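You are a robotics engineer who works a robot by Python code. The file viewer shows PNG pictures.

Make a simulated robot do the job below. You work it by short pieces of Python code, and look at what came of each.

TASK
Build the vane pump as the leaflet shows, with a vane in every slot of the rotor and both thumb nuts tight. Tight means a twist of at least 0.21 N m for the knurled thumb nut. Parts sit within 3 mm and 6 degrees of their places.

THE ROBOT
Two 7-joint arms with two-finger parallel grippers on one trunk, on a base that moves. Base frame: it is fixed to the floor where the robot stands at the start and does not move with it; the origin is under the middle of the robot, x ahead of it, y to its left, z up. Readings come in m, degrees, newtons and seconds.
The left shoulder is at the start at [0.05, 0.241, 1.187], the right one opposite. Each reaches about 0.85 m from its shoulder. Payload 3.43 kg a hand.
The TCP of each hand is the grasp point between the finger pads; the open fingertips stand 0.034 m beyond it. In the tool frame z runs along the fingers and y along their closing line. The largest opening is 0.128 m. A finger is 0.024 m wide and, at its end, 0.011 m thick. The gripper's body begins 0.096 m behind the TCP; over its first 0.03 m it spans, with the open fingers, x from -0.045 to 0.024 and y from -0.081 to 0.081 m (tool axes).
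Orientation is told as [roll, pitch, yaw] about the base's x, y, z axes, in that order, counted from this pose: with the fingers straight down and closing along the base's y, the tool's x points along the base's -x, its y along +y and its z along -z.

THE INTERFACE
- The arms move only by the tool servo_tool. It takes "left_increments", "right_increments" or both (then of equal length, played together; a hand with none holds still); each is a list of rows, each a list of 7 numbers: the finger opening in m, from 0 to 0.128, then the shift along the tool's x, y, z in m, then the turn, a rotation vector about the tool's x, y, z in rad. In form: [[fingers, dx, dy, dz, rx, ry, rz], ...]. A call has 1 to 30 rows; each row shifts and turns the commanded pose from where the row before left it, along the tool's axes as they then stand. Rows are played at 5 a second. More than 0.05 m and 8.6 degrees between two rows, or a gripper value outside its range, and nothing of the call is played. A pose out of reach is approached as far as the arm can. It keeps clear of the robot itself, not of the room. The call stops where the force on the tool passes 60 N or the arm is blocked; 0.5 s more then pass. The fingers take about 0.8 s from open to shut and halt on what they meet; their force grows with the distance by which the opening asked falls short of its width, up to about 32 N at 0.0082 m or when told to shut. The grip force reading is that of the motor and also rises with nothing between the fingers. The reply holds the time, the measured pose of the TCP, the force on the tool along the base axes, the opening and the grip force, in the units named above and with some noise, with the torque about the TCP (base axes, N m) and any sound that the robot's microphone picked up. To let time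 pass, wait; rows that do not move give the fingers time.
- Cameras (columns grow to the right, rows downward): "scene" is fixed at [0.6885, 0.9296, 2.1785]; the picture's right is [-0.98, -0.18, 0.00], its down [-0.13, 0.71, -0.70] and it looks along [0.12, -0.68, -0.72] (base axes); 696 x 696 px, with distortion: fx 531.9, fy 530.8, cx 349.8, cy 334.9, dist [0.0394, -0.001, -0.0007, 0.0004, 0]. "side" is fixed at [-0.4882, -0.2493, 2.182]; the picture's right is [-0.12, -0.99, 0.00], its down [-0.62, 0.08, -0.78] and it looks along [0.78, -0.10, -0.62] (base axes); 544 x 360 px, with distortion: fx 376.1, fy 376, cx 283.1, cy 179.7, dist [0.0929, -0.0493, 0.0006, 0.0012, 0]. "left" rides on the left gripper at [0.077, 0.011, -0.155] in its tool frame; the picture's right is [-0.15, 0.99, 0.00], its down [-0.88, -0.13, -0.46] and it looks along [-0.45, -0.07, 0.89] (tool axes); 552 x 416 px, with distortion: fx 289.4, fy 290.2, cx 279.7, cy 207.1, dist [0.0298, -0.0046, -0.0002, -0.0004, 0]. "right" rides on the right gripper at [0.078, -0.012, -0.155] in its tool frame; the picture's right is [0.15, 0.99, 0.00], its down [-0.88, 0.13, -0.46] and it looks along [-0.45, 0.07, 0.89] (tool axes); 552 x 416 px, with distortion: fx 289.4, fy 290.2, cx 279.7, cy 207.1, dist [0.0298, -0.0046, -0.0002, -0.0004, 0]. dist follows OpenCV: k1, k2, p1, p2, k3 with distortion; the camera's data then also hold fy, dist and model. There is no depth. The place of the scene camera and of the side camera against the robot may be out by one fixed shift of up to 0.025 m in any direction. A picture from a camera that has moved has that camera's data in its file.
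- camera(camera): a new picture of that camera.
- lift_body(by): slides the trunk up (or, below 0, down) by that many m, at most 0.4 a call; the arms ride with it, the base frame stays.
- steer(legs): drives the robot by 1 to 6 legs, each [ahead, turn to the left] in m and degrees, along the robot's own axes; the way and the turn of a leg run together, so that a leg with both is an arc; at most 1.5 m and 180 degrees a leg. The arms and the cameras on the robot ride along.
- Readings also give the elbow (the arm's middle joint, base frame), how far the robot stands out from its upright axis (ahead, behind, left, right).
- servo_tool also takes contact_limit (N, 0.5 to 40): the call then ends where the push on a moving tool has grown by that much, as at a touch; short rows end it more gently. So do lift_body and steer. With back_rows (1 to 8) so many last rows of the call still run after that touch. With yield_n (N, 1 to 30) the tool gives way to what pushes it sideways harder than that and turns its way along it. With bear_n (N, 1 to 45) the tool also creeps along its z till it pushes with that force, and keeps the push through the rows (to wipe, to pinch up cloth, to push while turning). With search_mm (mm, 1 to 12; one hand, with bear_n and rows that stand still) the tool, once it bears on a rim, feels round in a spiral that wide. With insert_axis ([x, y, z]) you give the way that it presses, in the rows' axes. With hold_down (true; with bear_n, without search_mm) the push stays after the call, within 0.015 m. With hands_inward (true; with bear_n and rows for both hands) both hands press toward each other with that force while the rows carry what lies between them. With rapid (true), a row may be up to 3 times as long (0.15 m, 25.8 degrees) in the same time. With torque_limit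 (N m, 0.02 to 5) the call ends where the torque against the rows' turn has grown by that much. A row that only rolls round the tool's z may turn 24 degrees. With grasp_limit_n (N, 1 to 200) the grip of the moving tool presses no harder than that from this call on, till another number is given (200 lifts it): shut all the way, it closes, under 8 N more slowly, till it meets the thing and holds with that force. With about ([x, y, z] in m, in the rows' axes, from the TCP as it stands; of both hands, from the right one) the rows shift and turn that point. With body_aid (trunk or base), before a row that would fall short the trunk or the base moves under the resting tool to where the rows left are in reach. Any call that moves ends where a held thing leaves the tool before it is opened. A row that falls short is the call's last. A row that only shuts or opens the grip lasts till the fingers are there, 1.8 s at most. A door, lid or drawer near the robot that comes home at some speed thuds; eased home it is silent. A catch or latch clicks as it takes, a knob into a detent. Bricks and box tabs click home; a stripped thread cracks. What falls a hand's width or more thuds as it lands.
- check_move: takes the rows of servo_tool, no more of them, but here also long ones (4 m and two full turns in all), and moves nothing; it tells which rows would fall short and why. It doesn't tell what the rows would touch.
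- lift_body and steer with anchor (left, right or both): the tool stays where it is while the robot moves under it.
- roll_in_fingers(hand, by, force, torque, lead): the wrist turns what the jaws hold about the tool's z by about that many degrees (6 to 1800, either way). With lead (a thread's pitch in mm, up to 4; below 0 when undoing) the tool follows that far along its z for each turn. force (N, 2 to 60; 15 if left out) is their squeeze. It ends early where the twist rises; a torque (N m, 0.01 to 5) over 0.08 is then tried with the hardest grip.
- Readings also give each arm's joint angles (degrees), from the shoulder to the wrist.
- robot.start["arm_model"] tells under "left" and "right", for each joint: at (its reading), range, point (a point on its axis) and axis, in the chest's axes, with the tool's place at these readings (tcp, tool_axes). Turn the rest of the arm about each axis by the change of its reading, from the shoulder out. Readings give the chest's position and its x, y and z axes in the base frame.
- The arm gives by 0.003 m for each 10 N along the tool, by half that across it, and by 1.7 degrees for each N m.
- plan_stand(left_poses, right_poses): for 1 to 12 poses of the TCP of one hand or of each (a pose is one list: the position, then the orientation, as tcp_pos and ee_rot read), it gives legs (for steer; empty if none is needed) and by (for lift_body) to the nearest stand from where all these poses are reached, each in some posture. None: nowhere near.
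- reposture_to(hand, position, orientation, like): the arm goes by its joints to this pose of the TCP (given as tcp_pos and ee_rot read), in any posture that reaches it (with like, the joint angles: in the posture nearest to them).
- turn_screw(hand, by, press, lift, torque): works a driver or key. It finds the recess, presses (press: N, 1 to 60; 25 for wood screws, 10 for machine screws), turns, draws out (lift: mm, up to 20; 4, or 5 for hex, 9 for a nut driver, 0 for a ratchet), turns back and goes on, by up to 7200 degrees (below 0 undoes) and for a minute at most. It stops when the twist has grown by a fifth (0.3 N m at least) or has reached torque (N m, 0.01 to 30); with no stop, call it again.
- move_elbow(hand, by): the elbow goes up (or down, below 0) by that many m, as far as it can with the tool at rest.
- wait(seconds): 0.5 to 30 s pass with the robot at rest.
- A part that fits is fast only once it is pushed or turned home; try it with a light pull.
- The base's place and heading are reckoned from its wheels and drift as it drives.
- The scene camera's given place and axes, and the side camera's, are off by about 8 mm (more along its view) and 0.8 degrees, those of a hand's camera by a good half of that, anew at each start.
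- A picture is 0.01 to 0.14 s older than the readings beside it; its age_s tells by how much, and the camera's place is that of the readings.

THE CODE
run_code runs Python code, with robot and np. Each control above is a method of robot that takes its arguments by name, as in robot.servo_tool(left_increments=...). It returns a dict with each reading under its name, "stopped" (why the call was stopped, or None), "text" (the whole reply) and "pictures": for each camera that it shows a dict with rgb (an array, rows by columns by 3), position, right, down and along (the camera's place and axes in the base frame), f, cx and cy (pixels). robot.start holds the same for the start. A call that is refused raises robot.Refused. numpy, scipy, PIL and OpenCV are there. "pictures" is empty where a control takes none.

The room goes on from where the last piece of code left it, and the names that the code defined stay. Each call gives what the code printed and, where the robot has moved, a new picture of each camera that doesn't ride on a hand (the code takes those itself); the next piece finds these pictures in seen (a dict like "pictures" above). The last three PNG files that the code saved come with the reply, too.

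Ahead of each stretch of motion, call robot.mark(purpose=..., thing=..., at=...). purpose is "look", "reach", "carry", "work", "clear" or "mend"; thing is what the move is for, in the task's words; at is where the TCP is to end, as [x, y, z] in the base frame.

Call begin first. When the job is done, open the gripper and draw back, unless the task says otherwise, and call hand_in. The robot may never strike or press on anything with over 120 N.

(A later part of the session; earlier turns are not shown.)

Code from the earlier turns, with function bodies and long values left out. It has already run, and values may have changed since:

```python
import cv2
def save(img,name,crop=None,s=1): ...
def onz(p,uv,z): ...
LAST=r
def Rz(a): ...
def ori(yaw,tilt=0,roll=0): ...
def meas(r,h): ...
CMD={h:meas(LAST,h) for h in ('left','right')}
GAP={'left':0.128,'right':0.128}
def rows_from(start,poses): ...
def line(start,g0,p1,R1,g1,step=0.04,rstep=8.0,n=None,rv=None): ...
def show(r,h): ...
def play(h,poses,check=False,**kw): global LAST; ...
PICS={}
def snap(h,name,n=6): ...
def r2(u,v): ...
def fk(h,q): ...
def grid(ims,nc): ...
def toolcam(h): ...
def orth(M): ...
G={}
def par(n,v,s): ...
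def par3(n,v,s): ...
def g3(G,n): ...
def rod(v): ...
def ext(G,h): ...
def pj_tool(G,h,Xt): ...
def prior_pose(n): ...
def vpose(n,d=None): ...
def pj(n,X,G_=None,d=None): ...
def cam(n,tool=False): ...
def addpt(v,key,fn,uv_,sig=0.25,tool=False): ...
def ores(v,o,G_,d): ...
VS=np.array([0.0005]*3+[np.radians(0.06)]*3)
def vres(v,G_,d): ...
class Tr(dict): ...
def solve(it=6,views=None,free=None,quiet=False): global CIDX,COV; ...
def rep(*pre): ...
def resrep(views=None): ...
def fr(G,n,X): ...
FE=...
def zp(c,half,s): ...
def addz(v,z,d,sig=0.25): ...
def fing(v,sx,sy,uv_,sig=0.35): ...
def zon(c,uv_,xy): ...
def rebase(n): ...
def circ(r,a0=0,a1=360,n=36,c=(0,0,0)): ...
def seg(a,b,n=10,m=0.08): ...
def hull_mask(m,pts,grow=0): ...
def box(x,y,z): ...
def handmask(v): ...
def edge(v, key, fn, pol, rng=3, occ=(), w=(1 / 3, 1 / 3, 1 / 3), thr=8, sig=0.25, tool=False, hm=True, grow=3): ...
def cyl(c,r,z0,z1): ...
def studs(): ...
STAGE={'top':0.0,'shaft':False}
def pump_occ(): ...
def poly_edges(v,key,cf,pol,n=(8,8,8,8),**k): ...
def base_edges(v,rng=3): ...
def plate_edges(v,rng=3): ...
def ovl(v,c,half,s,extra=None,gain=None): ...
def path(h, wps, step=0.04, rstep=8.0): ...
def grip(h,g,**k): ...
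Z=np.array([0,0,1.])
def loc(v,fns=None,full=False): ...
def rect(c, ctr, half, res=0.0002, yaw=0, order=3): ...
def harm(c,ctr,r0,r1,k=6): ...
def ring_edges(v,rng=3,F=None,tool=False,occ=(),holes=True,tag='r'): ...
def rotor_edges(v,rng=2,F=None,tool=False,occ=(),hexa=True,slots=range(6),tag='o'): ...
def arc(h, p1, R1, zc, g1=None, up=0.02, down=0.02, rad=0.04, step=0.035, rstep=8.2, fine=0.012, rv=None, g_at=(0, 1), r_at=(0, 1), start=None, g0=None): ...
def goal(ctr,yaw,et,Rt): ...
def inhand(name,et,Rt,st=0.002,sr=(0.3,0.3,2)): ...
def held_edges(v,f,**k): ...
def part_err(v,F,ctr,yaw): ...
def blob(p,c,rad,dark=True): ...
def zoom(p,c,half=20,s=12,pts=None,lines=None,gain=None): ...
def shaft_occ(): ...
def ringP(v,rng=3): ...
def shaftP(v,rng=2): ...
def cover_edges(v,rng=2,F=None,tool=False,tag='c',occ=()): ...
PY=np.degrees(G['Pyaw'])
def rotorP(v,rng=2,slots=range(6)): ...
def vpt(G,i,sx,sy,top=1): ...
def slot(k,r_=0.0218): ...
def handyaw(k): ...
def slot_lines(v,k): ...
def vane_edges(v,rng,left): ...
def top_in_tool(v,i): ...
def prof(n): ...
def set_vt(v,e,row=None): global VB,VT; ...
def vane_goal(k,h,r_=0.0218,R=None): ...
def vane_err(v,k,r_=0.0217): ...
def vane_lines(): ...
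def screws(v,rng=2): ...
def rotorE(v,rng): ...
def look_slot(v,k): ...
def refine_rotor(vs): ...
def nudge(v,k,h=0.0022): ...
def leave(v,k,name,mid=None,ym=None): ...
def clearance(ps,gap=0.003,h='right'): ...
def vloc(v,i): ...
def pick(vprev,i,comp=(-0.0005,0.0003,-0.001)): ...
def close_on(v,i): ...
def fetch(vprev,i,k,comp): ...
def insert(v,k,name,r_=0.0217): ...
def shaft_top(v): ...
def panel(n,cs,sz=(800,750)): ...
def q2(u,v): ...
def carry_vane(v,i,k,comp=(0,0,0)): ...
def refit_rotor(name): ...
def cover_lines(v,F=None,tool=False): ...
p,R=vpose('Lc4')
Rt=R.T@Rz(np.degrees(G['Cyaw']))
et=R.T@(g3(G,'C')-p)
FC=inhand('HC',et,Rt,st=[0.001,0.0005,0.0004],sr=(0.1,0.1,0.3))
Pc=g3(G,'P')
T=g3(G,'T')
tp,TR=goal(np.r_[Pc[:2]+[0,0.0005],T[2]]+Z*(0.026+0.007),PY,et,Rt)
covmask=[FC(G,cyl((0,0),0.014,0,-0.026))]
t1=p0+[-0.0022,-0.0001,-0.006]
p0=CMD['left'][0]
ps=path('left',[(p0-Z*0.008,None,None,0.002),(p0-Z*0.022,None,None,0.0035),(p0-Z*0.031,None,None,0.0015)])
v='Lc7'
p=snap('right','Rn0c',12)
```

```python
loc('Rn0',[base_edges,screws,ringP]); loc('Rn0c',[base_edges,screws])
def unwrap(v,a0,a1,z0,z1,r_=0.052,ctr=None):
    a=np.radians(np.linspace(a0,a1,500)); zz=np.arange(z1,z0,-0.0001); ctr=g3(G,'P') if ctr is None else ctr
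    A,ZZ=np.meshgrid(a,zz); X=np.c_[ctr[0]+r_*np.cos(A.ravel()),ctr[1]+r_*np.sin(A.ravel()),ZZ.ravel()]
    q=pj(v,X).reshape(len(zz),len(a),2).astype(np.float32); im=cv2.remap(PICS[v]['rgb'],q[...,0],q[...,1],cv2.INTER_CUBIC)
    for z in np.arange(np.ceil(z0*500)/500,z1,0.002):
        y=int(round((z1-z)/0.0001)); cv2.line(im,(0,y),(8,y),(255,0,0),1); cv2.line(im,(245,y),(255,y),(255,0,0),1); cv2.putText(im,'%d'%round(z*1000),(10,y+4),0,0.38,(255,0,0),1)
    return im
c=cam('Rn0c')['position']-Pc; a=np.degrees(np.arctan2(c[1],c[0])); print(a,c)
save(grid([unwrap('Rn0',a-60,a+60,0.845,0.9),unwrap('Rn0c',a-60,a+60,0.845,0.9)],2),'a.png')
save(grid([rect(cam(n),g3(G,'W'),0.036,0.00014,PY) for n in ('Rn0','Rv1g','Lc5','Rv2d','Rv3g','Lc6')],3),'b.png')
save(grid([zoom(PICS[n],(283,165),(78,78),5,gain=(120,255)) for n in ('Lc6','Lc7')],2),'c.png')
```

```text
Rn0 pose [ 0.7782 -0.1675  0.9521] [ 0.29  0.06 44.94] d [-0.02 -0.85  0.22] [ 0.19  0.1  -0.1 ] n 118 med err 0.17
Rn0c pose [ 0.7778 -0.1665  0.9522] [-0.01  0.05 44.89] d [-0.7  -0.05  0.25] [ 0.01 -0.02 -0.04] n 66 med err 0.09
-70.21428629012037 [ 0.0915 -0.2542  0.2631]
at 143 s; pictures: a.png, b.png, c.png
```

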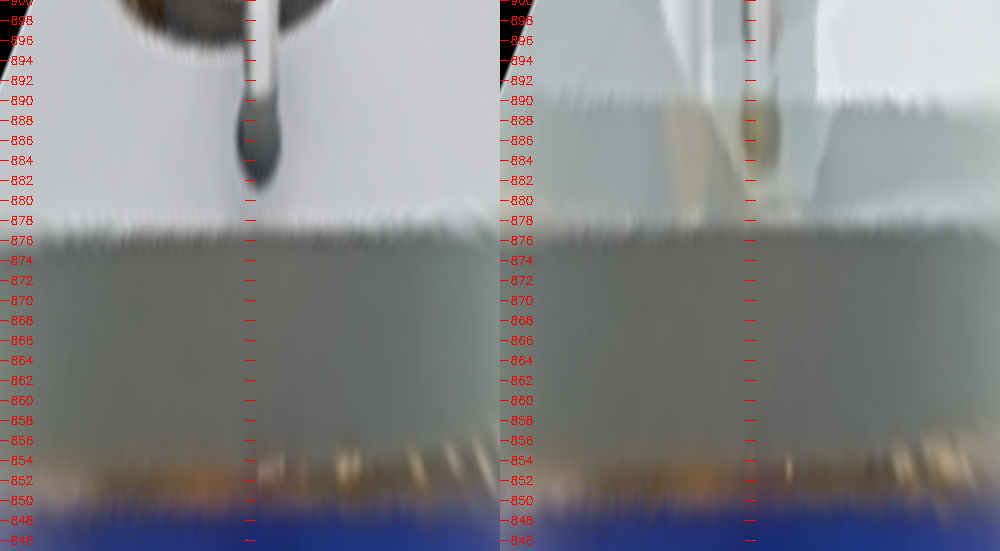

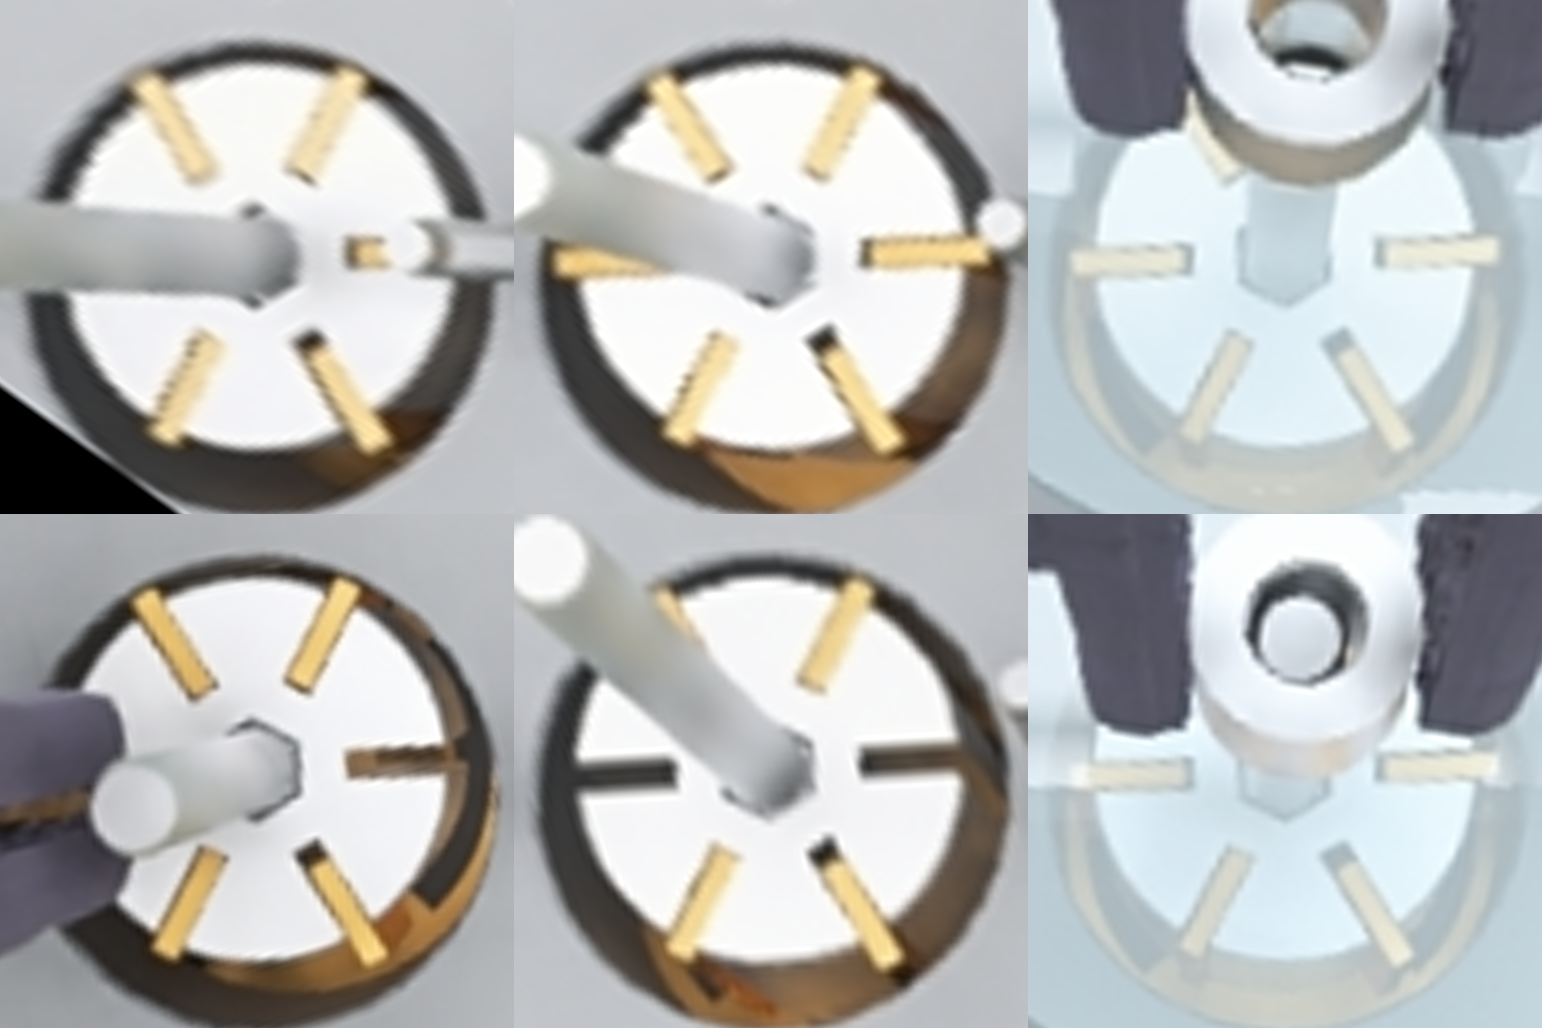

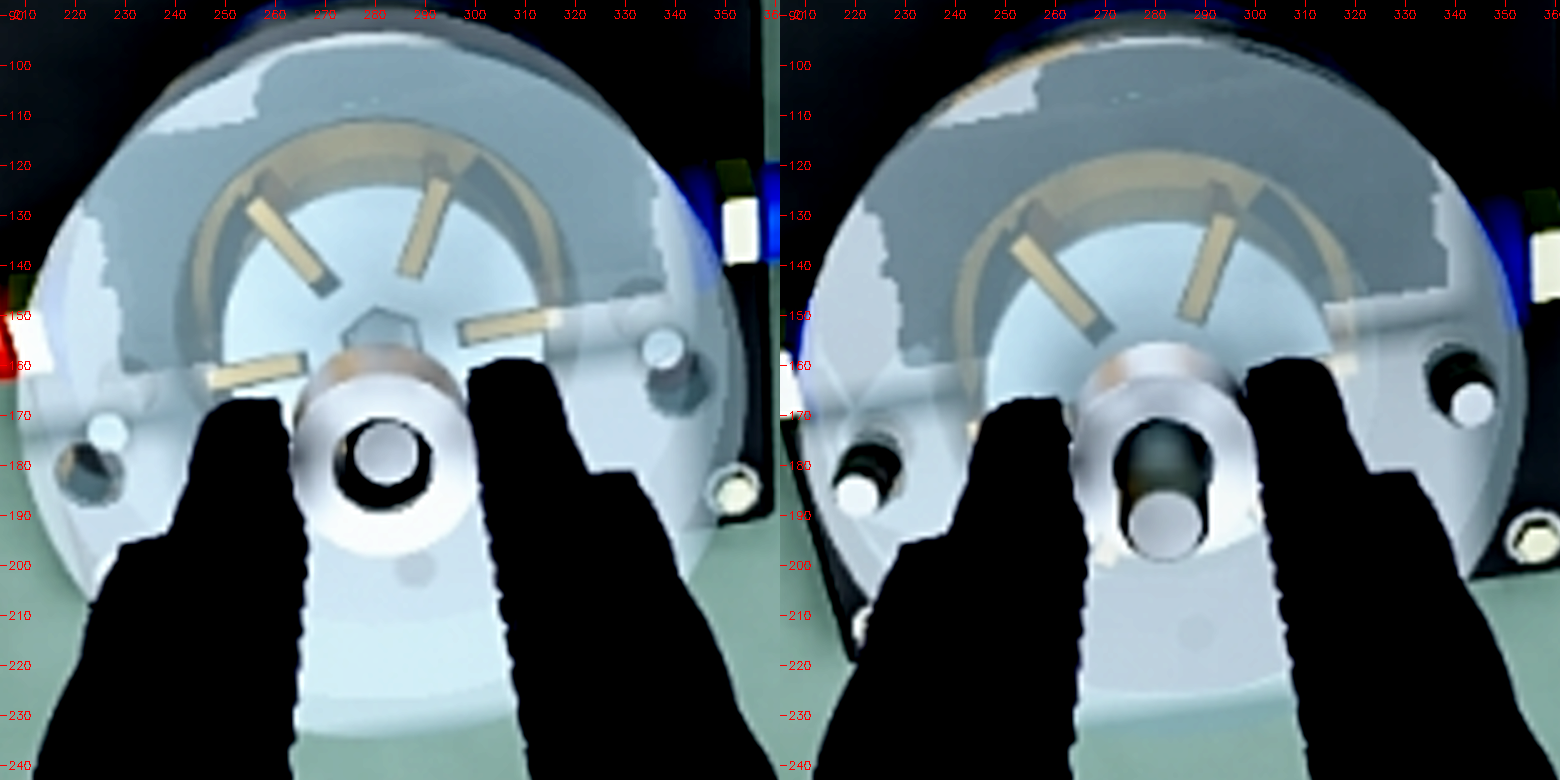

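```python
rebase('Lc7'); p0,R0=CMD['left']; N2=g3(G,'N2')
robot.mark(purpose='clear',thing='cover',at=list(p0+Z*0.045))
ps=[(0.034,p0,R0),(0.042,p0,R0)]+line((p0,R0),0.042,p0+Z*0.045,R0,0.046,step=0.016); ps.append(ps[-1])
r=play('left',ps); snap('left','Lc8',12); STAGE['top']=0.036
loc('Lc8',[base_edges,screws]); rebase('Lc8')
robot.mark(purpose='reach',thing='thumb nut',at=list(N2+Z*0.026))
ps=arc('left',N2+Z*0.06,ori(90),0.98,g1=0.046,up=0,down=0.015,rad=0.12,step=0.046,fine=0.015); ps+=[ps[-1]]
r=play('left',ps); snap('left','Ln1',12)
snap('right','Rn0d',12); loc('Rn0d',[base_edges,screws])
save(grid([unwrap('Rn0c',a-60,a+60,0.845,0.9),unwrap('Rn0d',a-60,a+60,0.845,0.9),zoom(PICS['Lc8'],(281,150),(62,62),4)],3),'a.png')
ims=[]
for n,X in (('R1','N1'),('Rw1','N1'),('Rv5b','N1'),('Rn0d','N1'),('Lc2','N2'),('Ln1','N2')):
    q=pj(n,g3(G,X))[0]; ims.append(zoom(PICS[n],q-[0,3],24,10,pts=q,gain=(0,200)))
save(grid(ims,3),'b.png')
```

```text
t 145.4 stop: None | pos [0.6432 0.0208 0.9727] rot [0.0, -0.3, 22.9] F [0.9, 0.4, 0.3] T [-0.02, 0.02, -0.01] gap 0.0458 grip 0.0
   meas-cmd mm [ 0.2  1.2 -0.6] deg [ 0.04 -0.03  0.1 ] q [98.2, 3.1, -96.1, 82.9, -81.5, 85.4, -101.9] chest [0.2231, -0.1057, 1.1885]
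   >> left joints allow a turn about the tool's z of: [70.0, -280.0]
Lc8 pose [0.6423 0.0208 0.9733] [-0.02 -0.28 22.79] d [-0.33 -0.21  0.03] [-0.01  0.03 -0.09] n 89 med err 0.05
t 148.5 stop: None | pos [0.4793 0.4512 0.8791] rot [0.1, 0.2, 90.2] F [0.6, -1.0, -0.1] T [0.05, 0.0, -0.01] gap 0.0458 grip 0.1
   meas-cmd mm [ 1.3 -1.1 -0.8] deg [-0.2  0.1  0.2] q [92.2, 67.0, -105.8, 93.5, -89.9, 76.4, -87.1] chest [0.2231, -0.1059, 1.1865]
   >> left joints allow a turn about the tool's z of: [80.0, -260.0]
Rn0d pose [ 0.7776 -0.1667  0.9522] [-0.01  0.01 44.83] d [-1.03 -0.19  0.13] [ 0.04 -0.03 -0.1 ] n 68 med err 0.12
at 148 s; pictures: scene, side, a.png, b.png
```

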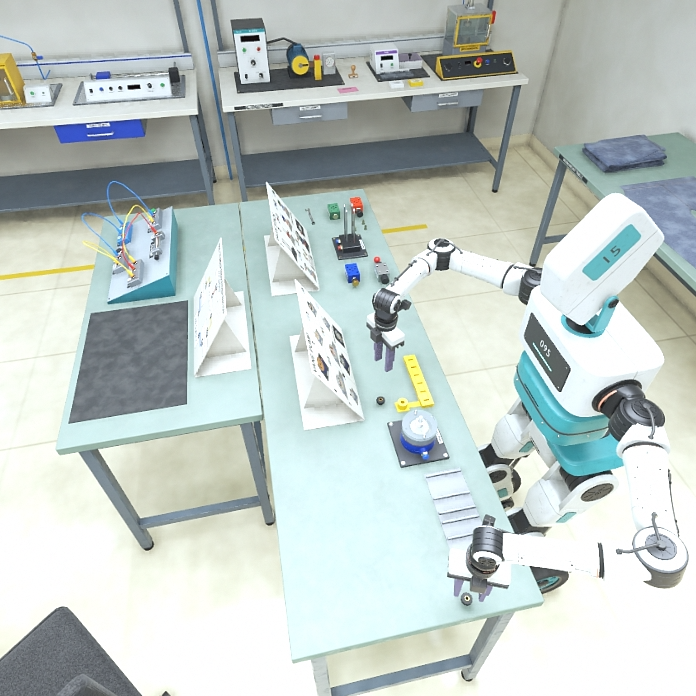

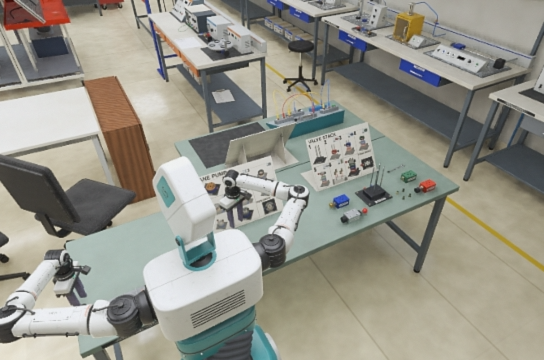

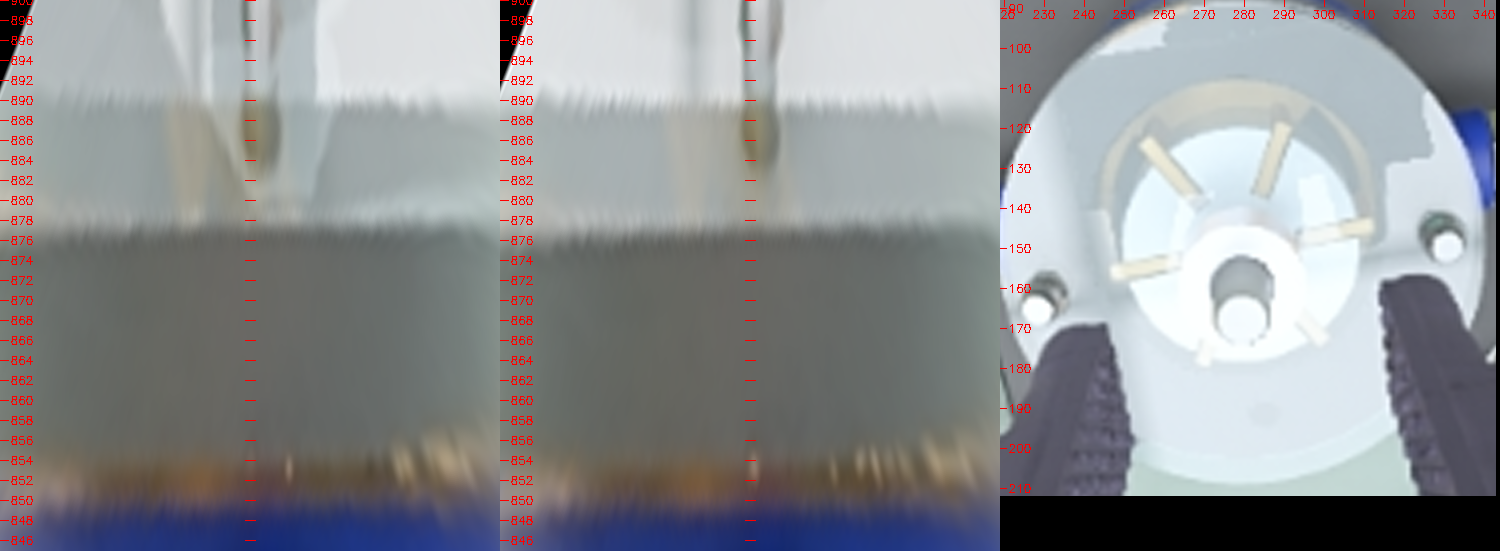

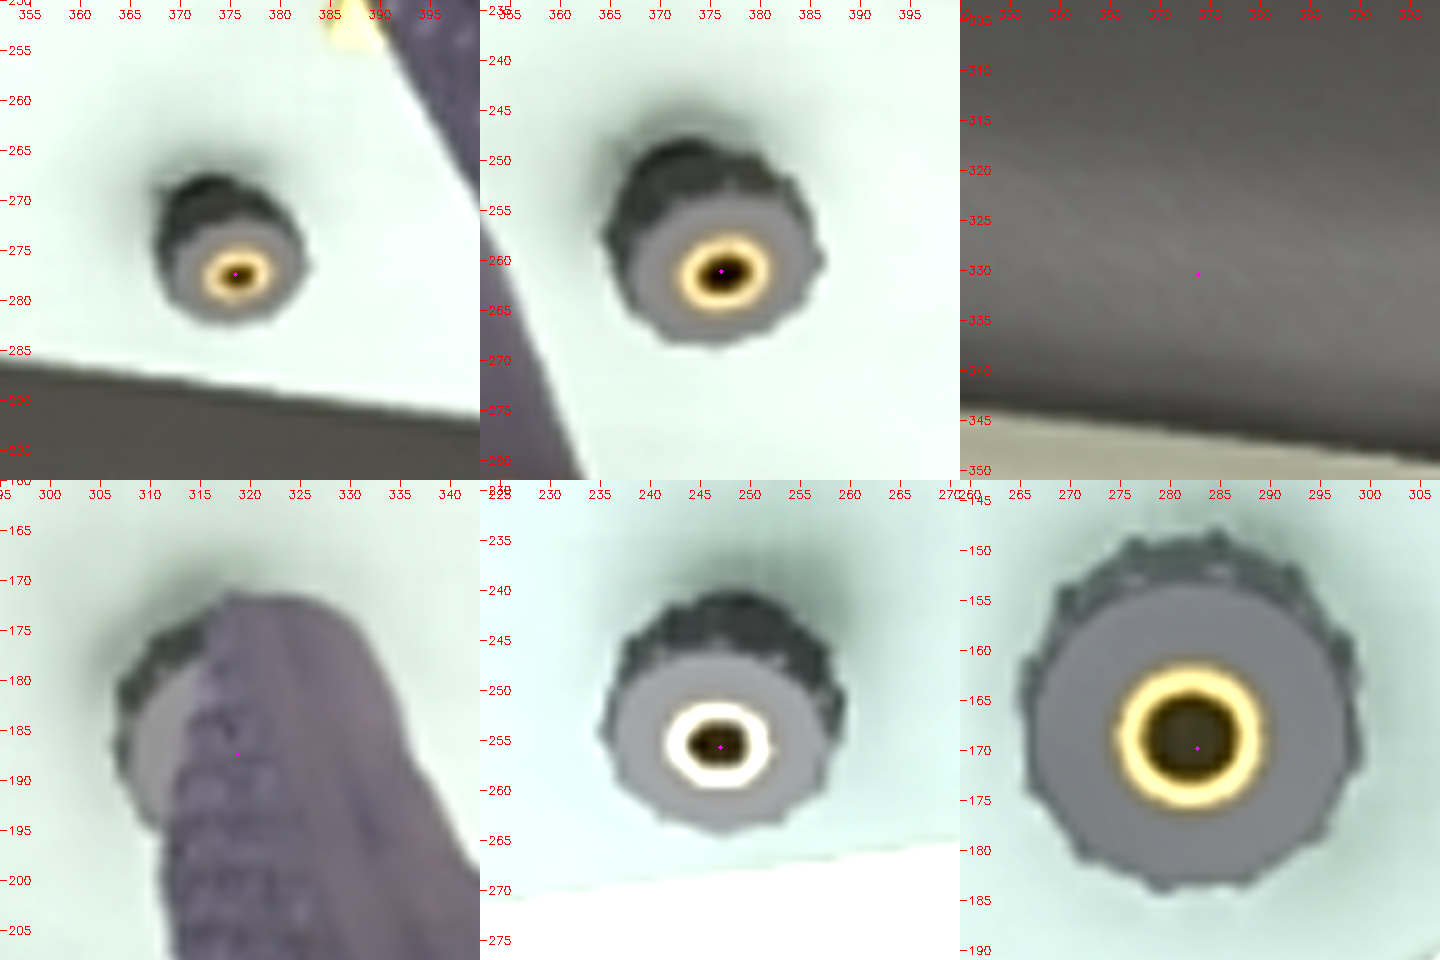

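```python
par('Nr0',0.0037,0.001);par('Nr1',0.0058,0.001)
def nut_edges(v,rng=2,F=None,tool=False,tag='n'):
    edge(v,tag+'0',lambda G:F(G,circ(G['Nr0'],n=14)),1,min(rng,2),w=(.6,.4,0),thr=20,tool=tool,grow=1)
    edge(v,tag+'1',lambda G:F(G,circ(G['Nr1'],n=18)),-1,min(rng,2),w=(.6,.4,0),thr=15,tool=tool,grow=1)
FN=lambda n:(lambda G,X:np.atleast_2d(X)+g3(G,n))
for it in range(2):
    for vv in ('Rw1','Lo4','Rv6d','Rv1g','Rv5d'): nut_edges(vv,2,FN('N1'))
    for vv in ('Lc2','Ln1'): nut_edges(vv,2,FN('N2'))
    solve(3,['Rw1','Lo4','Rv6d','Rv1g','Rv5d','Lc2','Ln1','R1'],free=['N1x','N1y','N1z','N2x','N2y','N2z','Nr0','Nr1'],quiet=True)
rep('N')
def find_nut(v,zt):
    q=pj_tool(G,PICS[v]['hand'],[0,0,zt])[0]; I=PICS[v]['rgb'].astype(float); yel=(I[...,0]-I[...,2]>35)&(I[...,0]>110)
    yy,xx=np.mgrid[:416,:552]; m=yel&(np.hypot(xx-q[0],yy-q[1])<17); c=np.array([xx[m].mean(),yy[m].mean()])
    c,rr=blob(PICS[v],c,7.2); return onz(cam(v,True),c,zt),c,rr
rebase('Rn0d'); N1=g3(G,'N1'); tp=N1+Z*0.0265
robot.mark(purpose='reach',thing='thumb nut',at=list(tp))
ps=arc('right',tp+Z*0.001,ori(90),0.95,g1=0.046,up=0,down=0.02,rad=0.06,step=0.03,fine=0.008); ps.append(ps[-1])
r=play('right',ps); v='Rn1'; snap('right',v,12); p,R=vpose(v)
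e,c,rr=find_nut(v,p[2]-N1[2]); print(e,c,rr)
save(zoom(PICS[v],(286,185),45,8,pts=[c]),'a.png')
```

```text
N1x=772.84±0.10  N1y=-103.32±0.06  N1z=820.33±0.17  N2x=478.25±0.21  N2y=452.04±0.82  N2z=819.70±1.13  Nr0=3.65±0.03  Nr1=5.69±0.02
t 150.6 stop: None | pos [ 0.7729 -0.1033  0.8483] rot [-0.2, 0.2, 90.0] F [0.1, 1.1, 1.0] T [0.01, 0.01, 0.0] gap 0.0468 grip 0.1
   meas-cmd mm [0.1 0.  0.5] deg [-0.2 -0.2  0. ] q [76.2, 40.3, -88.4, 88.0, 79.4, -82.5, -18.1] chest [0.2231, -0.1059, 1.1862]
   >> right joints allow a turn about the tool's z of: [190.0, -150.0]
[-0.0012 -0.0004  0.0277] [283.1099 186.5659] 5.121761253418082
at 151 s; pictures: scene, side, a.png
```

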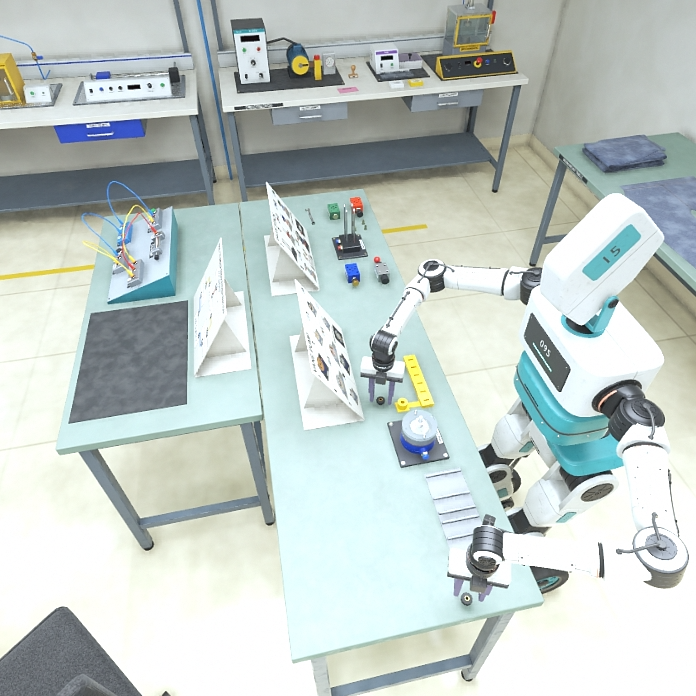

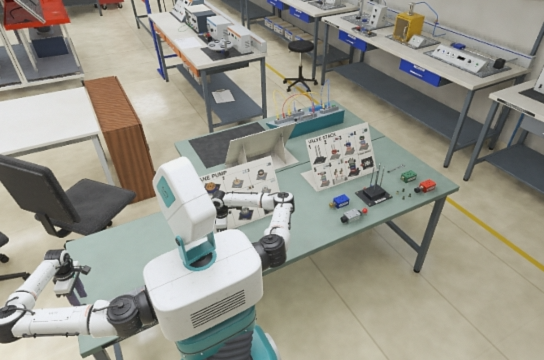

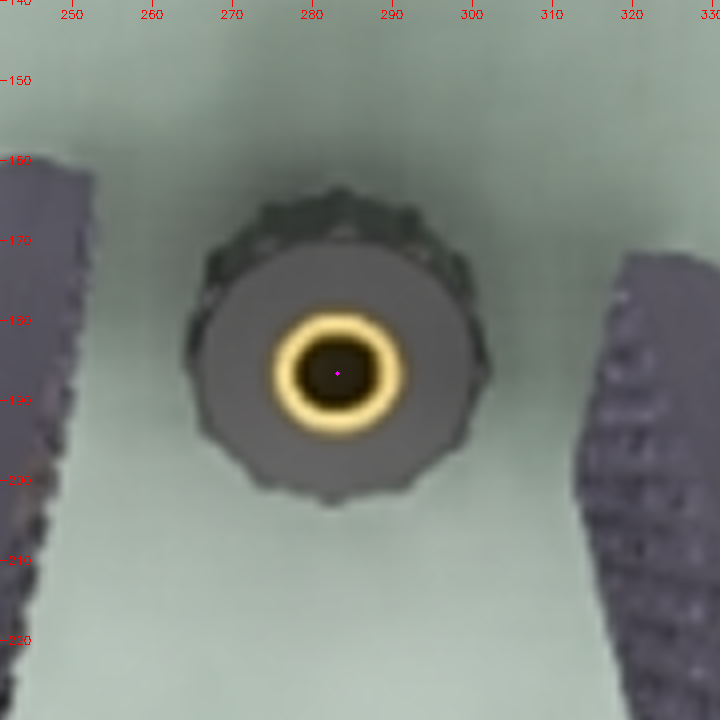

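```python
rebase('Rn1'); p0,R0=CMD['right']; p1=p0+R0@(e-[0,0,0.026])
r=play('right',[(0.038,p1,R0),(0.031,p1,R0),(0.012,p1,R0)])
v='Rn2'; snap('right',v,12); p,R=vpose(v); zt=0.5*(p[2]-N1[2]+0.026)
e,c,rr=find_nut(v,zt); print(e,c,rr); NT=e.copy(); NH=0.019
assert 0.022<r['right_finger_gap']<0.029 and abs(e[0])<0.0012
SR=FE['stR'](G)[0]; TR=ori(160); tp=SR+Z*0.006-TR@(NT+[0,0,NH])
rebase(v); robot.mark(purpose='carry',thing='thumb nut',at=list(tp-Z*0.006))
ps=arc('right',tp,TR,0.968,up=0.016,down=0.01,rad=0.05,step=0.035,fine=0.008); ps+=[ps[-1]]*2
print([tuple(np.round(np.r_[Rz(-PY)[:2]@(q[1]-Pc),q[1][2]-0.045],3).tolist()) for q in ps])
c=robot.check_move(right_increments=rows_from(CMD['right'],ps))['text']; print(c); assert 'every row' in c
r=play('right',ps)
def look_nut(h,v,S_):
    snap(h,v,12); PICS[v]['held']=[cyl((0,0),0.015,0.024,0.046)]; PICS[v]['vs']=np.r_[0.0012,0.0012,0.0005,VS[3:]]
    p,R=loc(v,[base_edges,screws]); e,c,rr=find_nut(v,NT[2]); b=p+R@(e+[0,0,NH])-S_
    print('nut in tool',e*1000,'nut bottom - stud top',b*1000,'nut top',p+R@e)
    save(grid([ovl(v,(284,170),(110,110),3),zoom(PICS[v],(284,178),33,10,pts=[c,pj(v,S_)[0]])],2),'a.png'); return b
b=look_nut('right','Rn3',SR)
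```

```text
t 151.5 stop: None | pos [ 0.7722 -0.1031  0.8455] rot [-0.2, 0.2, 90.0] F [-0.4, 0.2, -0.9] T [0.0, -0.03, 0.03] gap 0.0266 grip 32.1
   meas-cmd mm [-1.7  0.3 -0.8] deg [0.02 0.   0.06] q [76.0, 40.0, -88.5, 87.8, 79.2, -82.3, -18.0] chest [0.2231, -0.1059, 1.1862]
   >> right joints allow a turn about the tool's z of: [190.0, -150.0]
[-0.      0.      0.0257] [283.9267 186.3407] 5.156753523770271
[(0.074, -0.163, 0.809), (0.074, -0.163, 0.817), (0.074, -0.163, 0.842), (0.073, -0.16, 0.866), (0.069, -0.155, 0.89), (0.063, -0.144, 0.912), (0.051, -0.126, 0.923), (0.038, -0.104, 0.923), (0.025, -0.083, 0.923), (0.012, -0.062, 0.922), (0.0, -0.043, 0.914), (0.0, -0.043, 0.909), (0.0, -0.043, 0.904), (0.0, -0.043, 0.904), (0.0, -0.043, 0.904)]
every row is in reach
t 154.6 stop: None | pos [ 0.6582 -0.0199  0.951 ] rot [-0.1, -0.3, 159.9] F [0.3, -0.3, -0.1] T [0.02, -0.01, -0.01] gap 0.0266 grip 32.3
   meas-cmd mm [1.1 1.6 2. ] deg [ 0.2   0.25 -0.1 ] q [86.7, 29.8, -86.4, 103.2, 87.8, -92.4, -63.1] chest [0.2224, -0.1067, 1.1886]
   >> right joints allow a turn about the tool's z of: [230.0, -100.0]
Rn3 pose [ 0.6578 -0.0207  0.95  ] [ -0.09  -0.31 159.97] d [-1.33 -0.11 -0.14] [0.04 0.04 0.05] n 73 med err 0.11
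nut in tool [-0.0316 -0.0569 25.6736] nut bottom - stud top [0.5367 1.0739 7.0199] nut top [ 0.6577 -0.0205  0.9243]
at 155 s; pictures: scene, side, a.png
```

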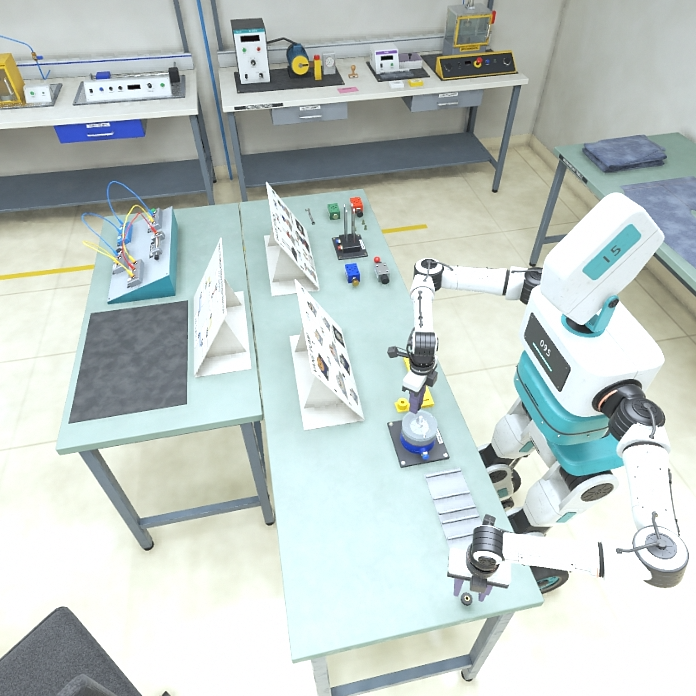

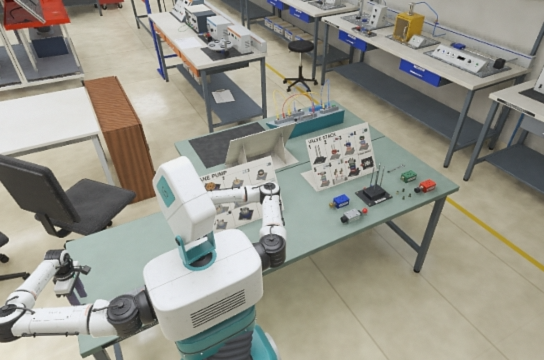

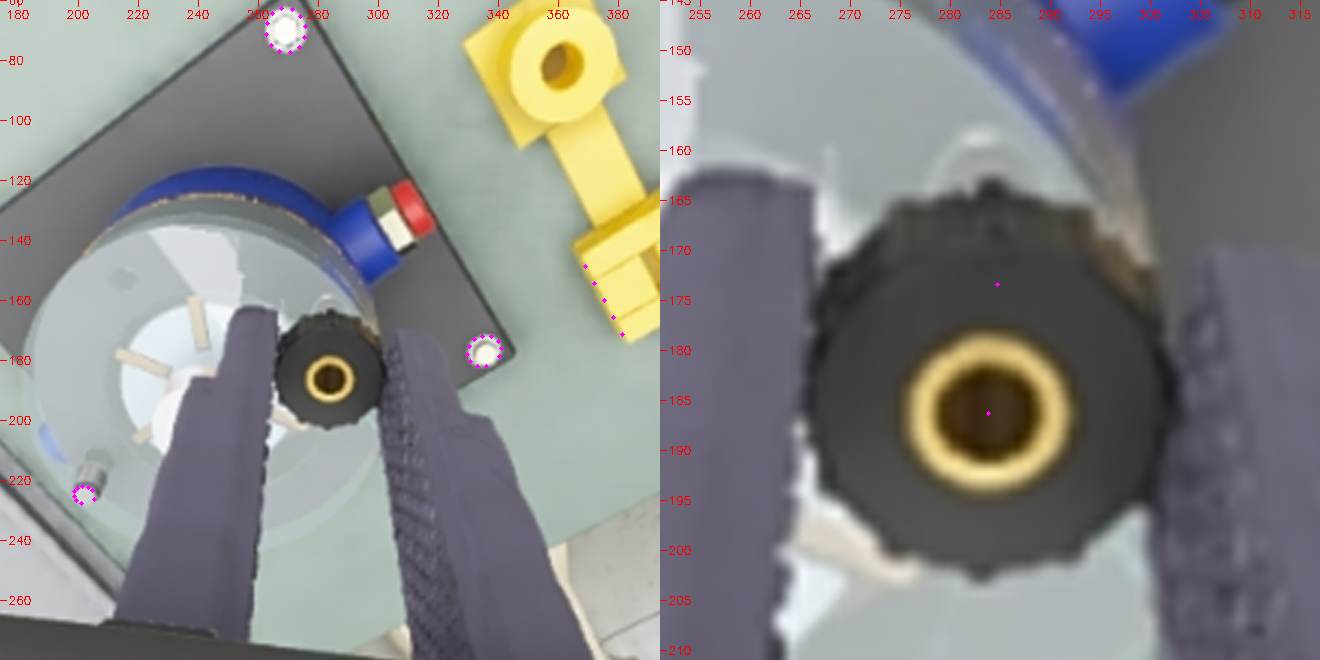

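```python
rebase('Rn3'); p0=CMD['right'][0]; t=p0-b
ps=path('right',[(t+Z*0.003,None,None,0.0015),(t-Z*0.009,None,None,0.0012)])
r=play('right',ps,contact_limit=4)
b=look_nut('right','Rn4',SR)
```

```text
t 157.4 stop: stopped in row 11 (right hand): the force on the tool changed by as much as was asked; the commanded pose now lies on the row's line, as far along as the tool got | pos [ 0.6584 -0.0209  0.9408] rot [-0.1, -0.3, 159.9] F [0.1, 0.4, 1.2] T [-0.02, -0.01, 0.03] gap 0.0266 grip 31.6
   meas-cmd mm [1.1 0.9 6.8] deg [ 0.   -0.01 -0.07] q [85.8, 30.1, -86.9, 103.5, 86.8, -91.7, -63.0] chest [0.2224, -0.1067, 1.1885]
   >> right joints allow a turn about the tool's z of: [230.0, -100.0]
   >> stopped in row 11 (right hand): the force on the tool changed by as much as was asked; the commanded pose now lies on the row's line, as far along as the tool got
Rn4 pose [ 0.6573 -0.022   0.9408] [ -0.1   -0.3  159.93] d [-1.7  -0.16 -0.22] [0.01 0.05 0.05] n 73 med err 0.08
nut in tool [-0.0488 -0.0296 25.6736] nut bottom - stud top [-0.0395 -0.2136 -2.1578] nut top [ 0.6571 -0.0218  0.9152]
at 157 s; pictures: scene, side, a.png
```

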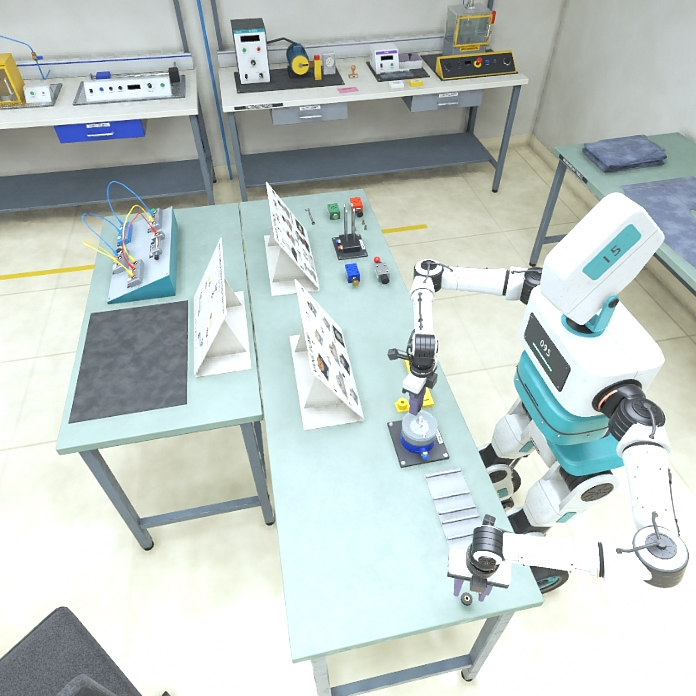

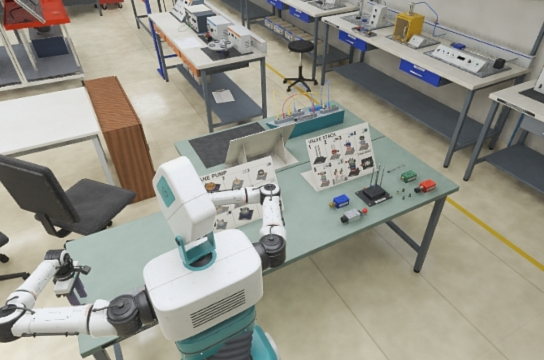

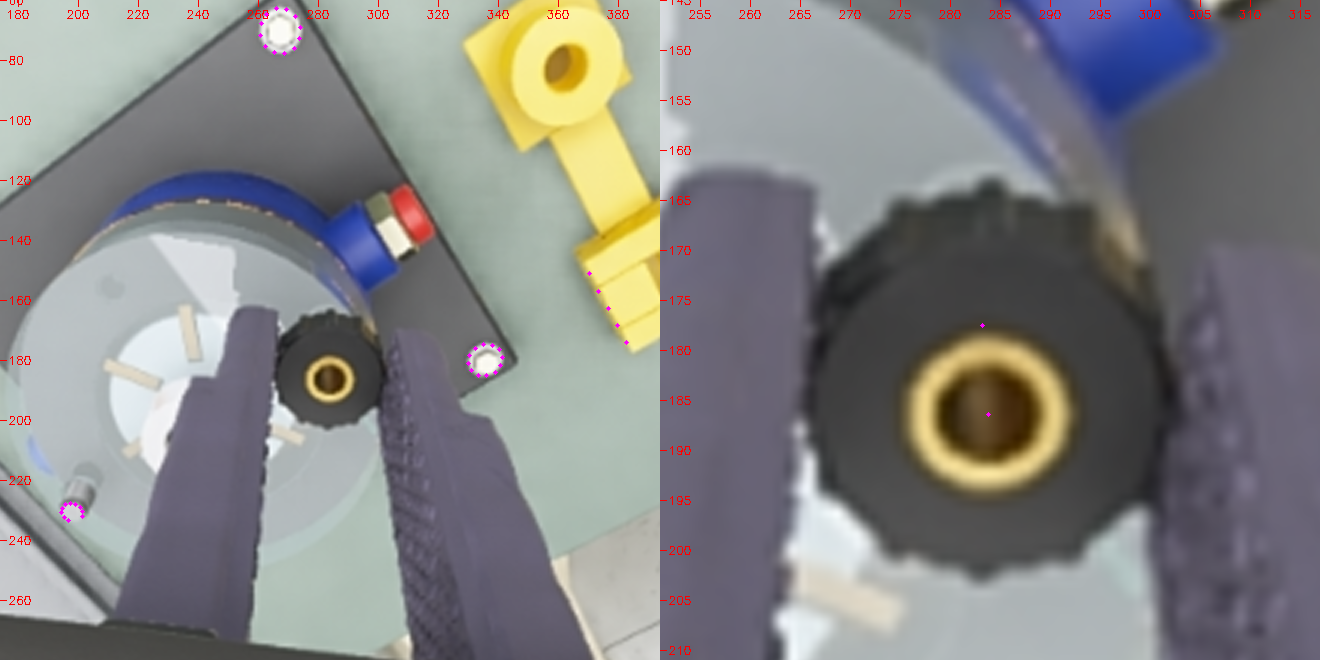

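```python
def raw(h,rows,**kw):
    global LAST
    r=robot.servo_tool(**{h+'_increments':rows},**kw); LAST=r; GAP[h]=rows[-1][0]; CMD[h]=meas(r,h); show(r,h); return r
robot.mark(purpose='work',thing='thumb nut',at=[SR[0],SR[1],0.936])
r=raw('right',[[0.012,0,0,0,0,0,np.radians(15)]]*14+[[0.012,0,0,0,0,0,0]]*2,bear_n=4,torque_limit=0.2)
b=look_nut('right','Rn5',SR)
```

```text
t 160.7 stop: None | pos [ 0.6571 -0.021   0.9404] rot [0.1, 0.1, -50.0] F [-2.1, -0.6, 3.1] T [0.02, -0.05, 0.02] gap 0.0266 grip 31.7
   meas-cmd mm [0. 0. 0.] deg [0. 0. 0.] q [76.4, 28.7, -75.7, 103.5, 80.1, -100.0, 146.1] chest [0.222, -0.1068, 1.1886]
   >> right joints allow a turn about the tool's z of: [30.0, -310.0]
Rn5 pose [ 0.6573 -0.0216  0.9399] [  0.05   0.13 -49.86] d [-0.29 -1.37 -0.61] [-0.02  0.02  0.19] n 77 med err 0.1
nut in tool [-0.0419 -0.0452 25.6736] nut bottom - stud top [ 0.2095  0.0171 -3.1455] nut top [ 0.6573 -0.0216  0.9142]
at 161 s; pictures: scene, side, a.png
```

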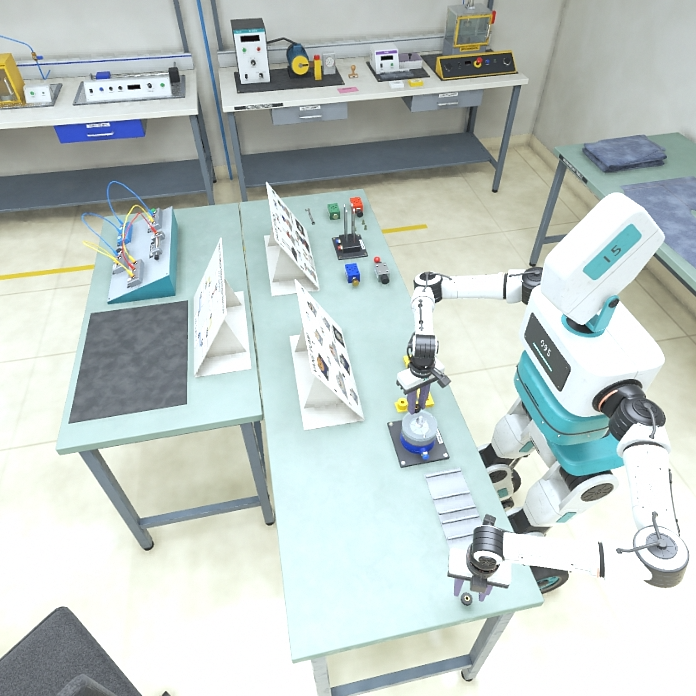

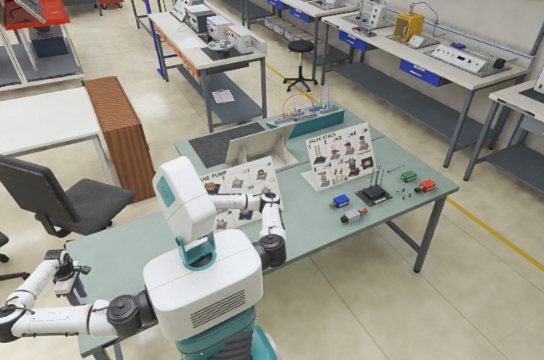

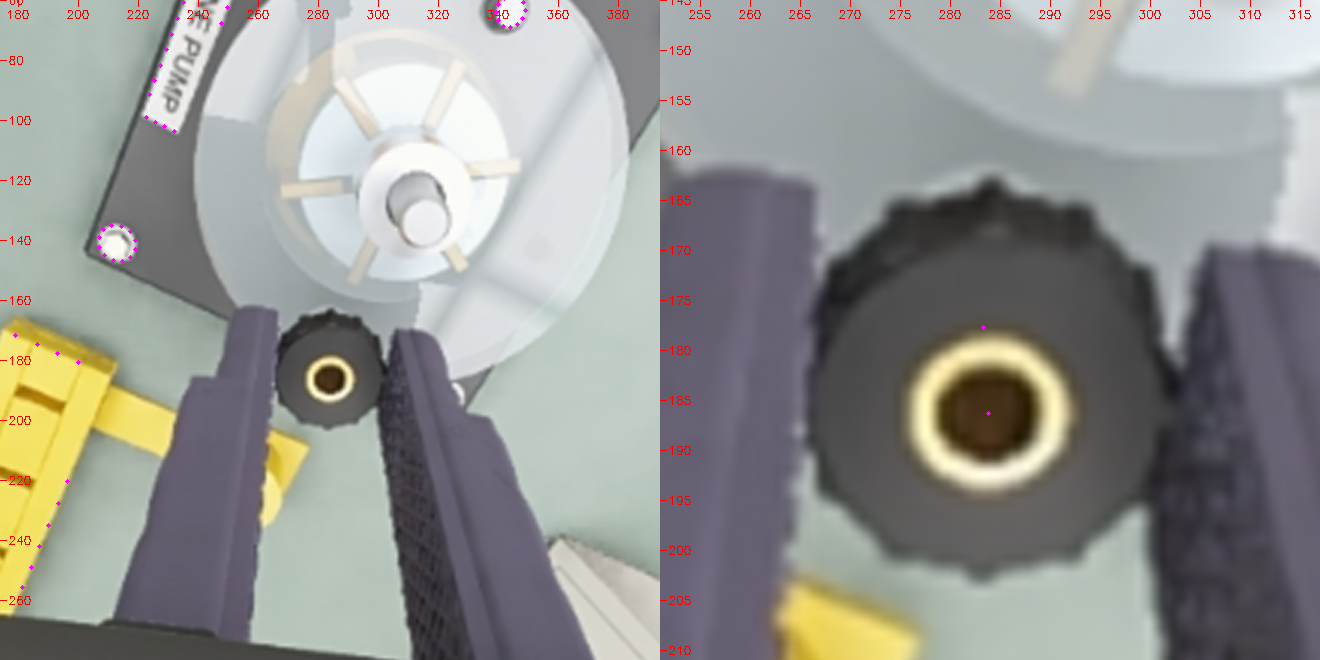

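```python
r=raw('right',[[0.012,0,0,-0.0011,0,0,0]]*2+[[0.012,0,0,0,0,0,0]]*2)
```

```text
t 161.6 stop: None | pos [ 0.657  -0.021   0.9405] rot [0.1, 0.1, -49.8] F [0.0, 0.2, -2.9] T [0.06, -0.03, -0.01] gap 0.0266 grip 32.0
   meas-cmd mm [0. 0. 0.] deg [0. 0. 0.] q [76.4, 28.8, -75.6, 103.7, 80.1, -100.0, 146.0] chest [0.2225, -0.1066, 1.1885]
   >> right joints allow a turn about the tool's z of: [30.0, -310.0]
at 162 s; pictures: scene, side
```

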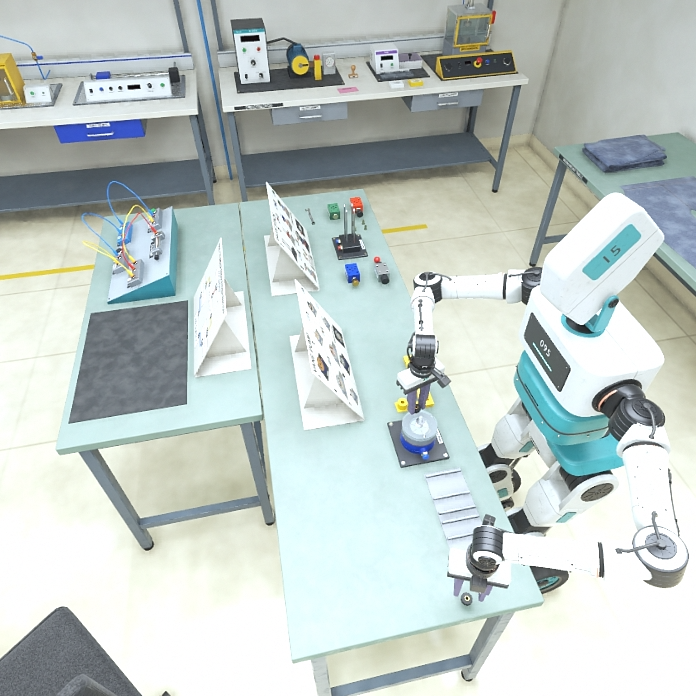

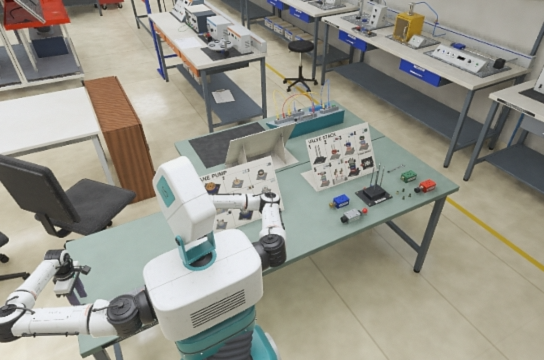

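```python
r=raw('right',[[0.036,0,0,0,0,0,0]]+[[0.036,0,0,0,0,0,-np.radians(22.5)]]*8)
r=robot.roll_in_fingers(hand='right',by=1080,force=15,lead=1.25); LAST=r; CMD['right']=meas(r,'right'); show(r,'right')
def nut_open(h,v,S_):
    snap(h,v,12); PICS[v]['held']=[cyl((0,0),0.016,0.022,0.048)]; PICS[v]['vs']=np.r_[0.0012,0.0012,0.0005,VS[3:]]
    p,R=loc(v,[base_edges,screws]); e,c,rr=find_nut(v,0.027); X=zon(cam(v),c,S_)
    print('nut top',X,'in tool',R.T@(np.r_[S_[:2],X[2]]-p)*1000,'fingertips z',p[2]-0.034)
    save(grid([ovl(v,(284,170),(110,110),3),zoom(PICS[v],(284,182),33,10,pts=[c])],2),'a.png'); return X
X=nut_open('right','Rn6',SR)
```

```text
t 164.3 stop: None | pos [ 0.6594 -0.0215  0.9411] rot [0.3, -0.3, 130.2] F [1.0, 1.2, 0.7] T [0.0, -0.02, 0.02] gap 0.0355 grip 0.1
   meas-cmd mm [0. 0. 0.] deg [0. 0. 0.] q [81.7, 29.5, -81.6, 103.2, 84.3, -95.7, -33.7] chest [0.2235, -0.1064, 1.1874]
   >> right joints allow a turn about the tool's z of: [210.0, -130.0]
t 205.4 stop: None | pos [ 0.6577 -0.0213  0.9383] rot [0.7, 0.6, -50.4] F [0.8, -0.3, 0.3] T [-0.02, 0.0, 0.02] gap 0.0417 grip 0.0
   meas-cmd mm [0. 0. 0.] deg [0. 0. 0.] q [59.8, 22.5, -55.1, 104.5, 65.6, -115.4, 141.6] chest [0.2223, -0.1065, 1.1867]
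   >> fingers rolled: 1080.0
   >> strokes: 7
Rn6 pose [ 0.6572 -0.0221  0.9378] [  0.69   0.52 -50.52] d [-0.44 -0.98 -0.17] [-0.04 -0.01 -0.02] n 70 med err 0.06
nut top [ 0.6571 -0.0215  0.911 ] in tool [ 0.2635 -0.0837 26.7999] fingertips z 0.9038420611835417
at 205 s; pictures: scene, side, a.png
```

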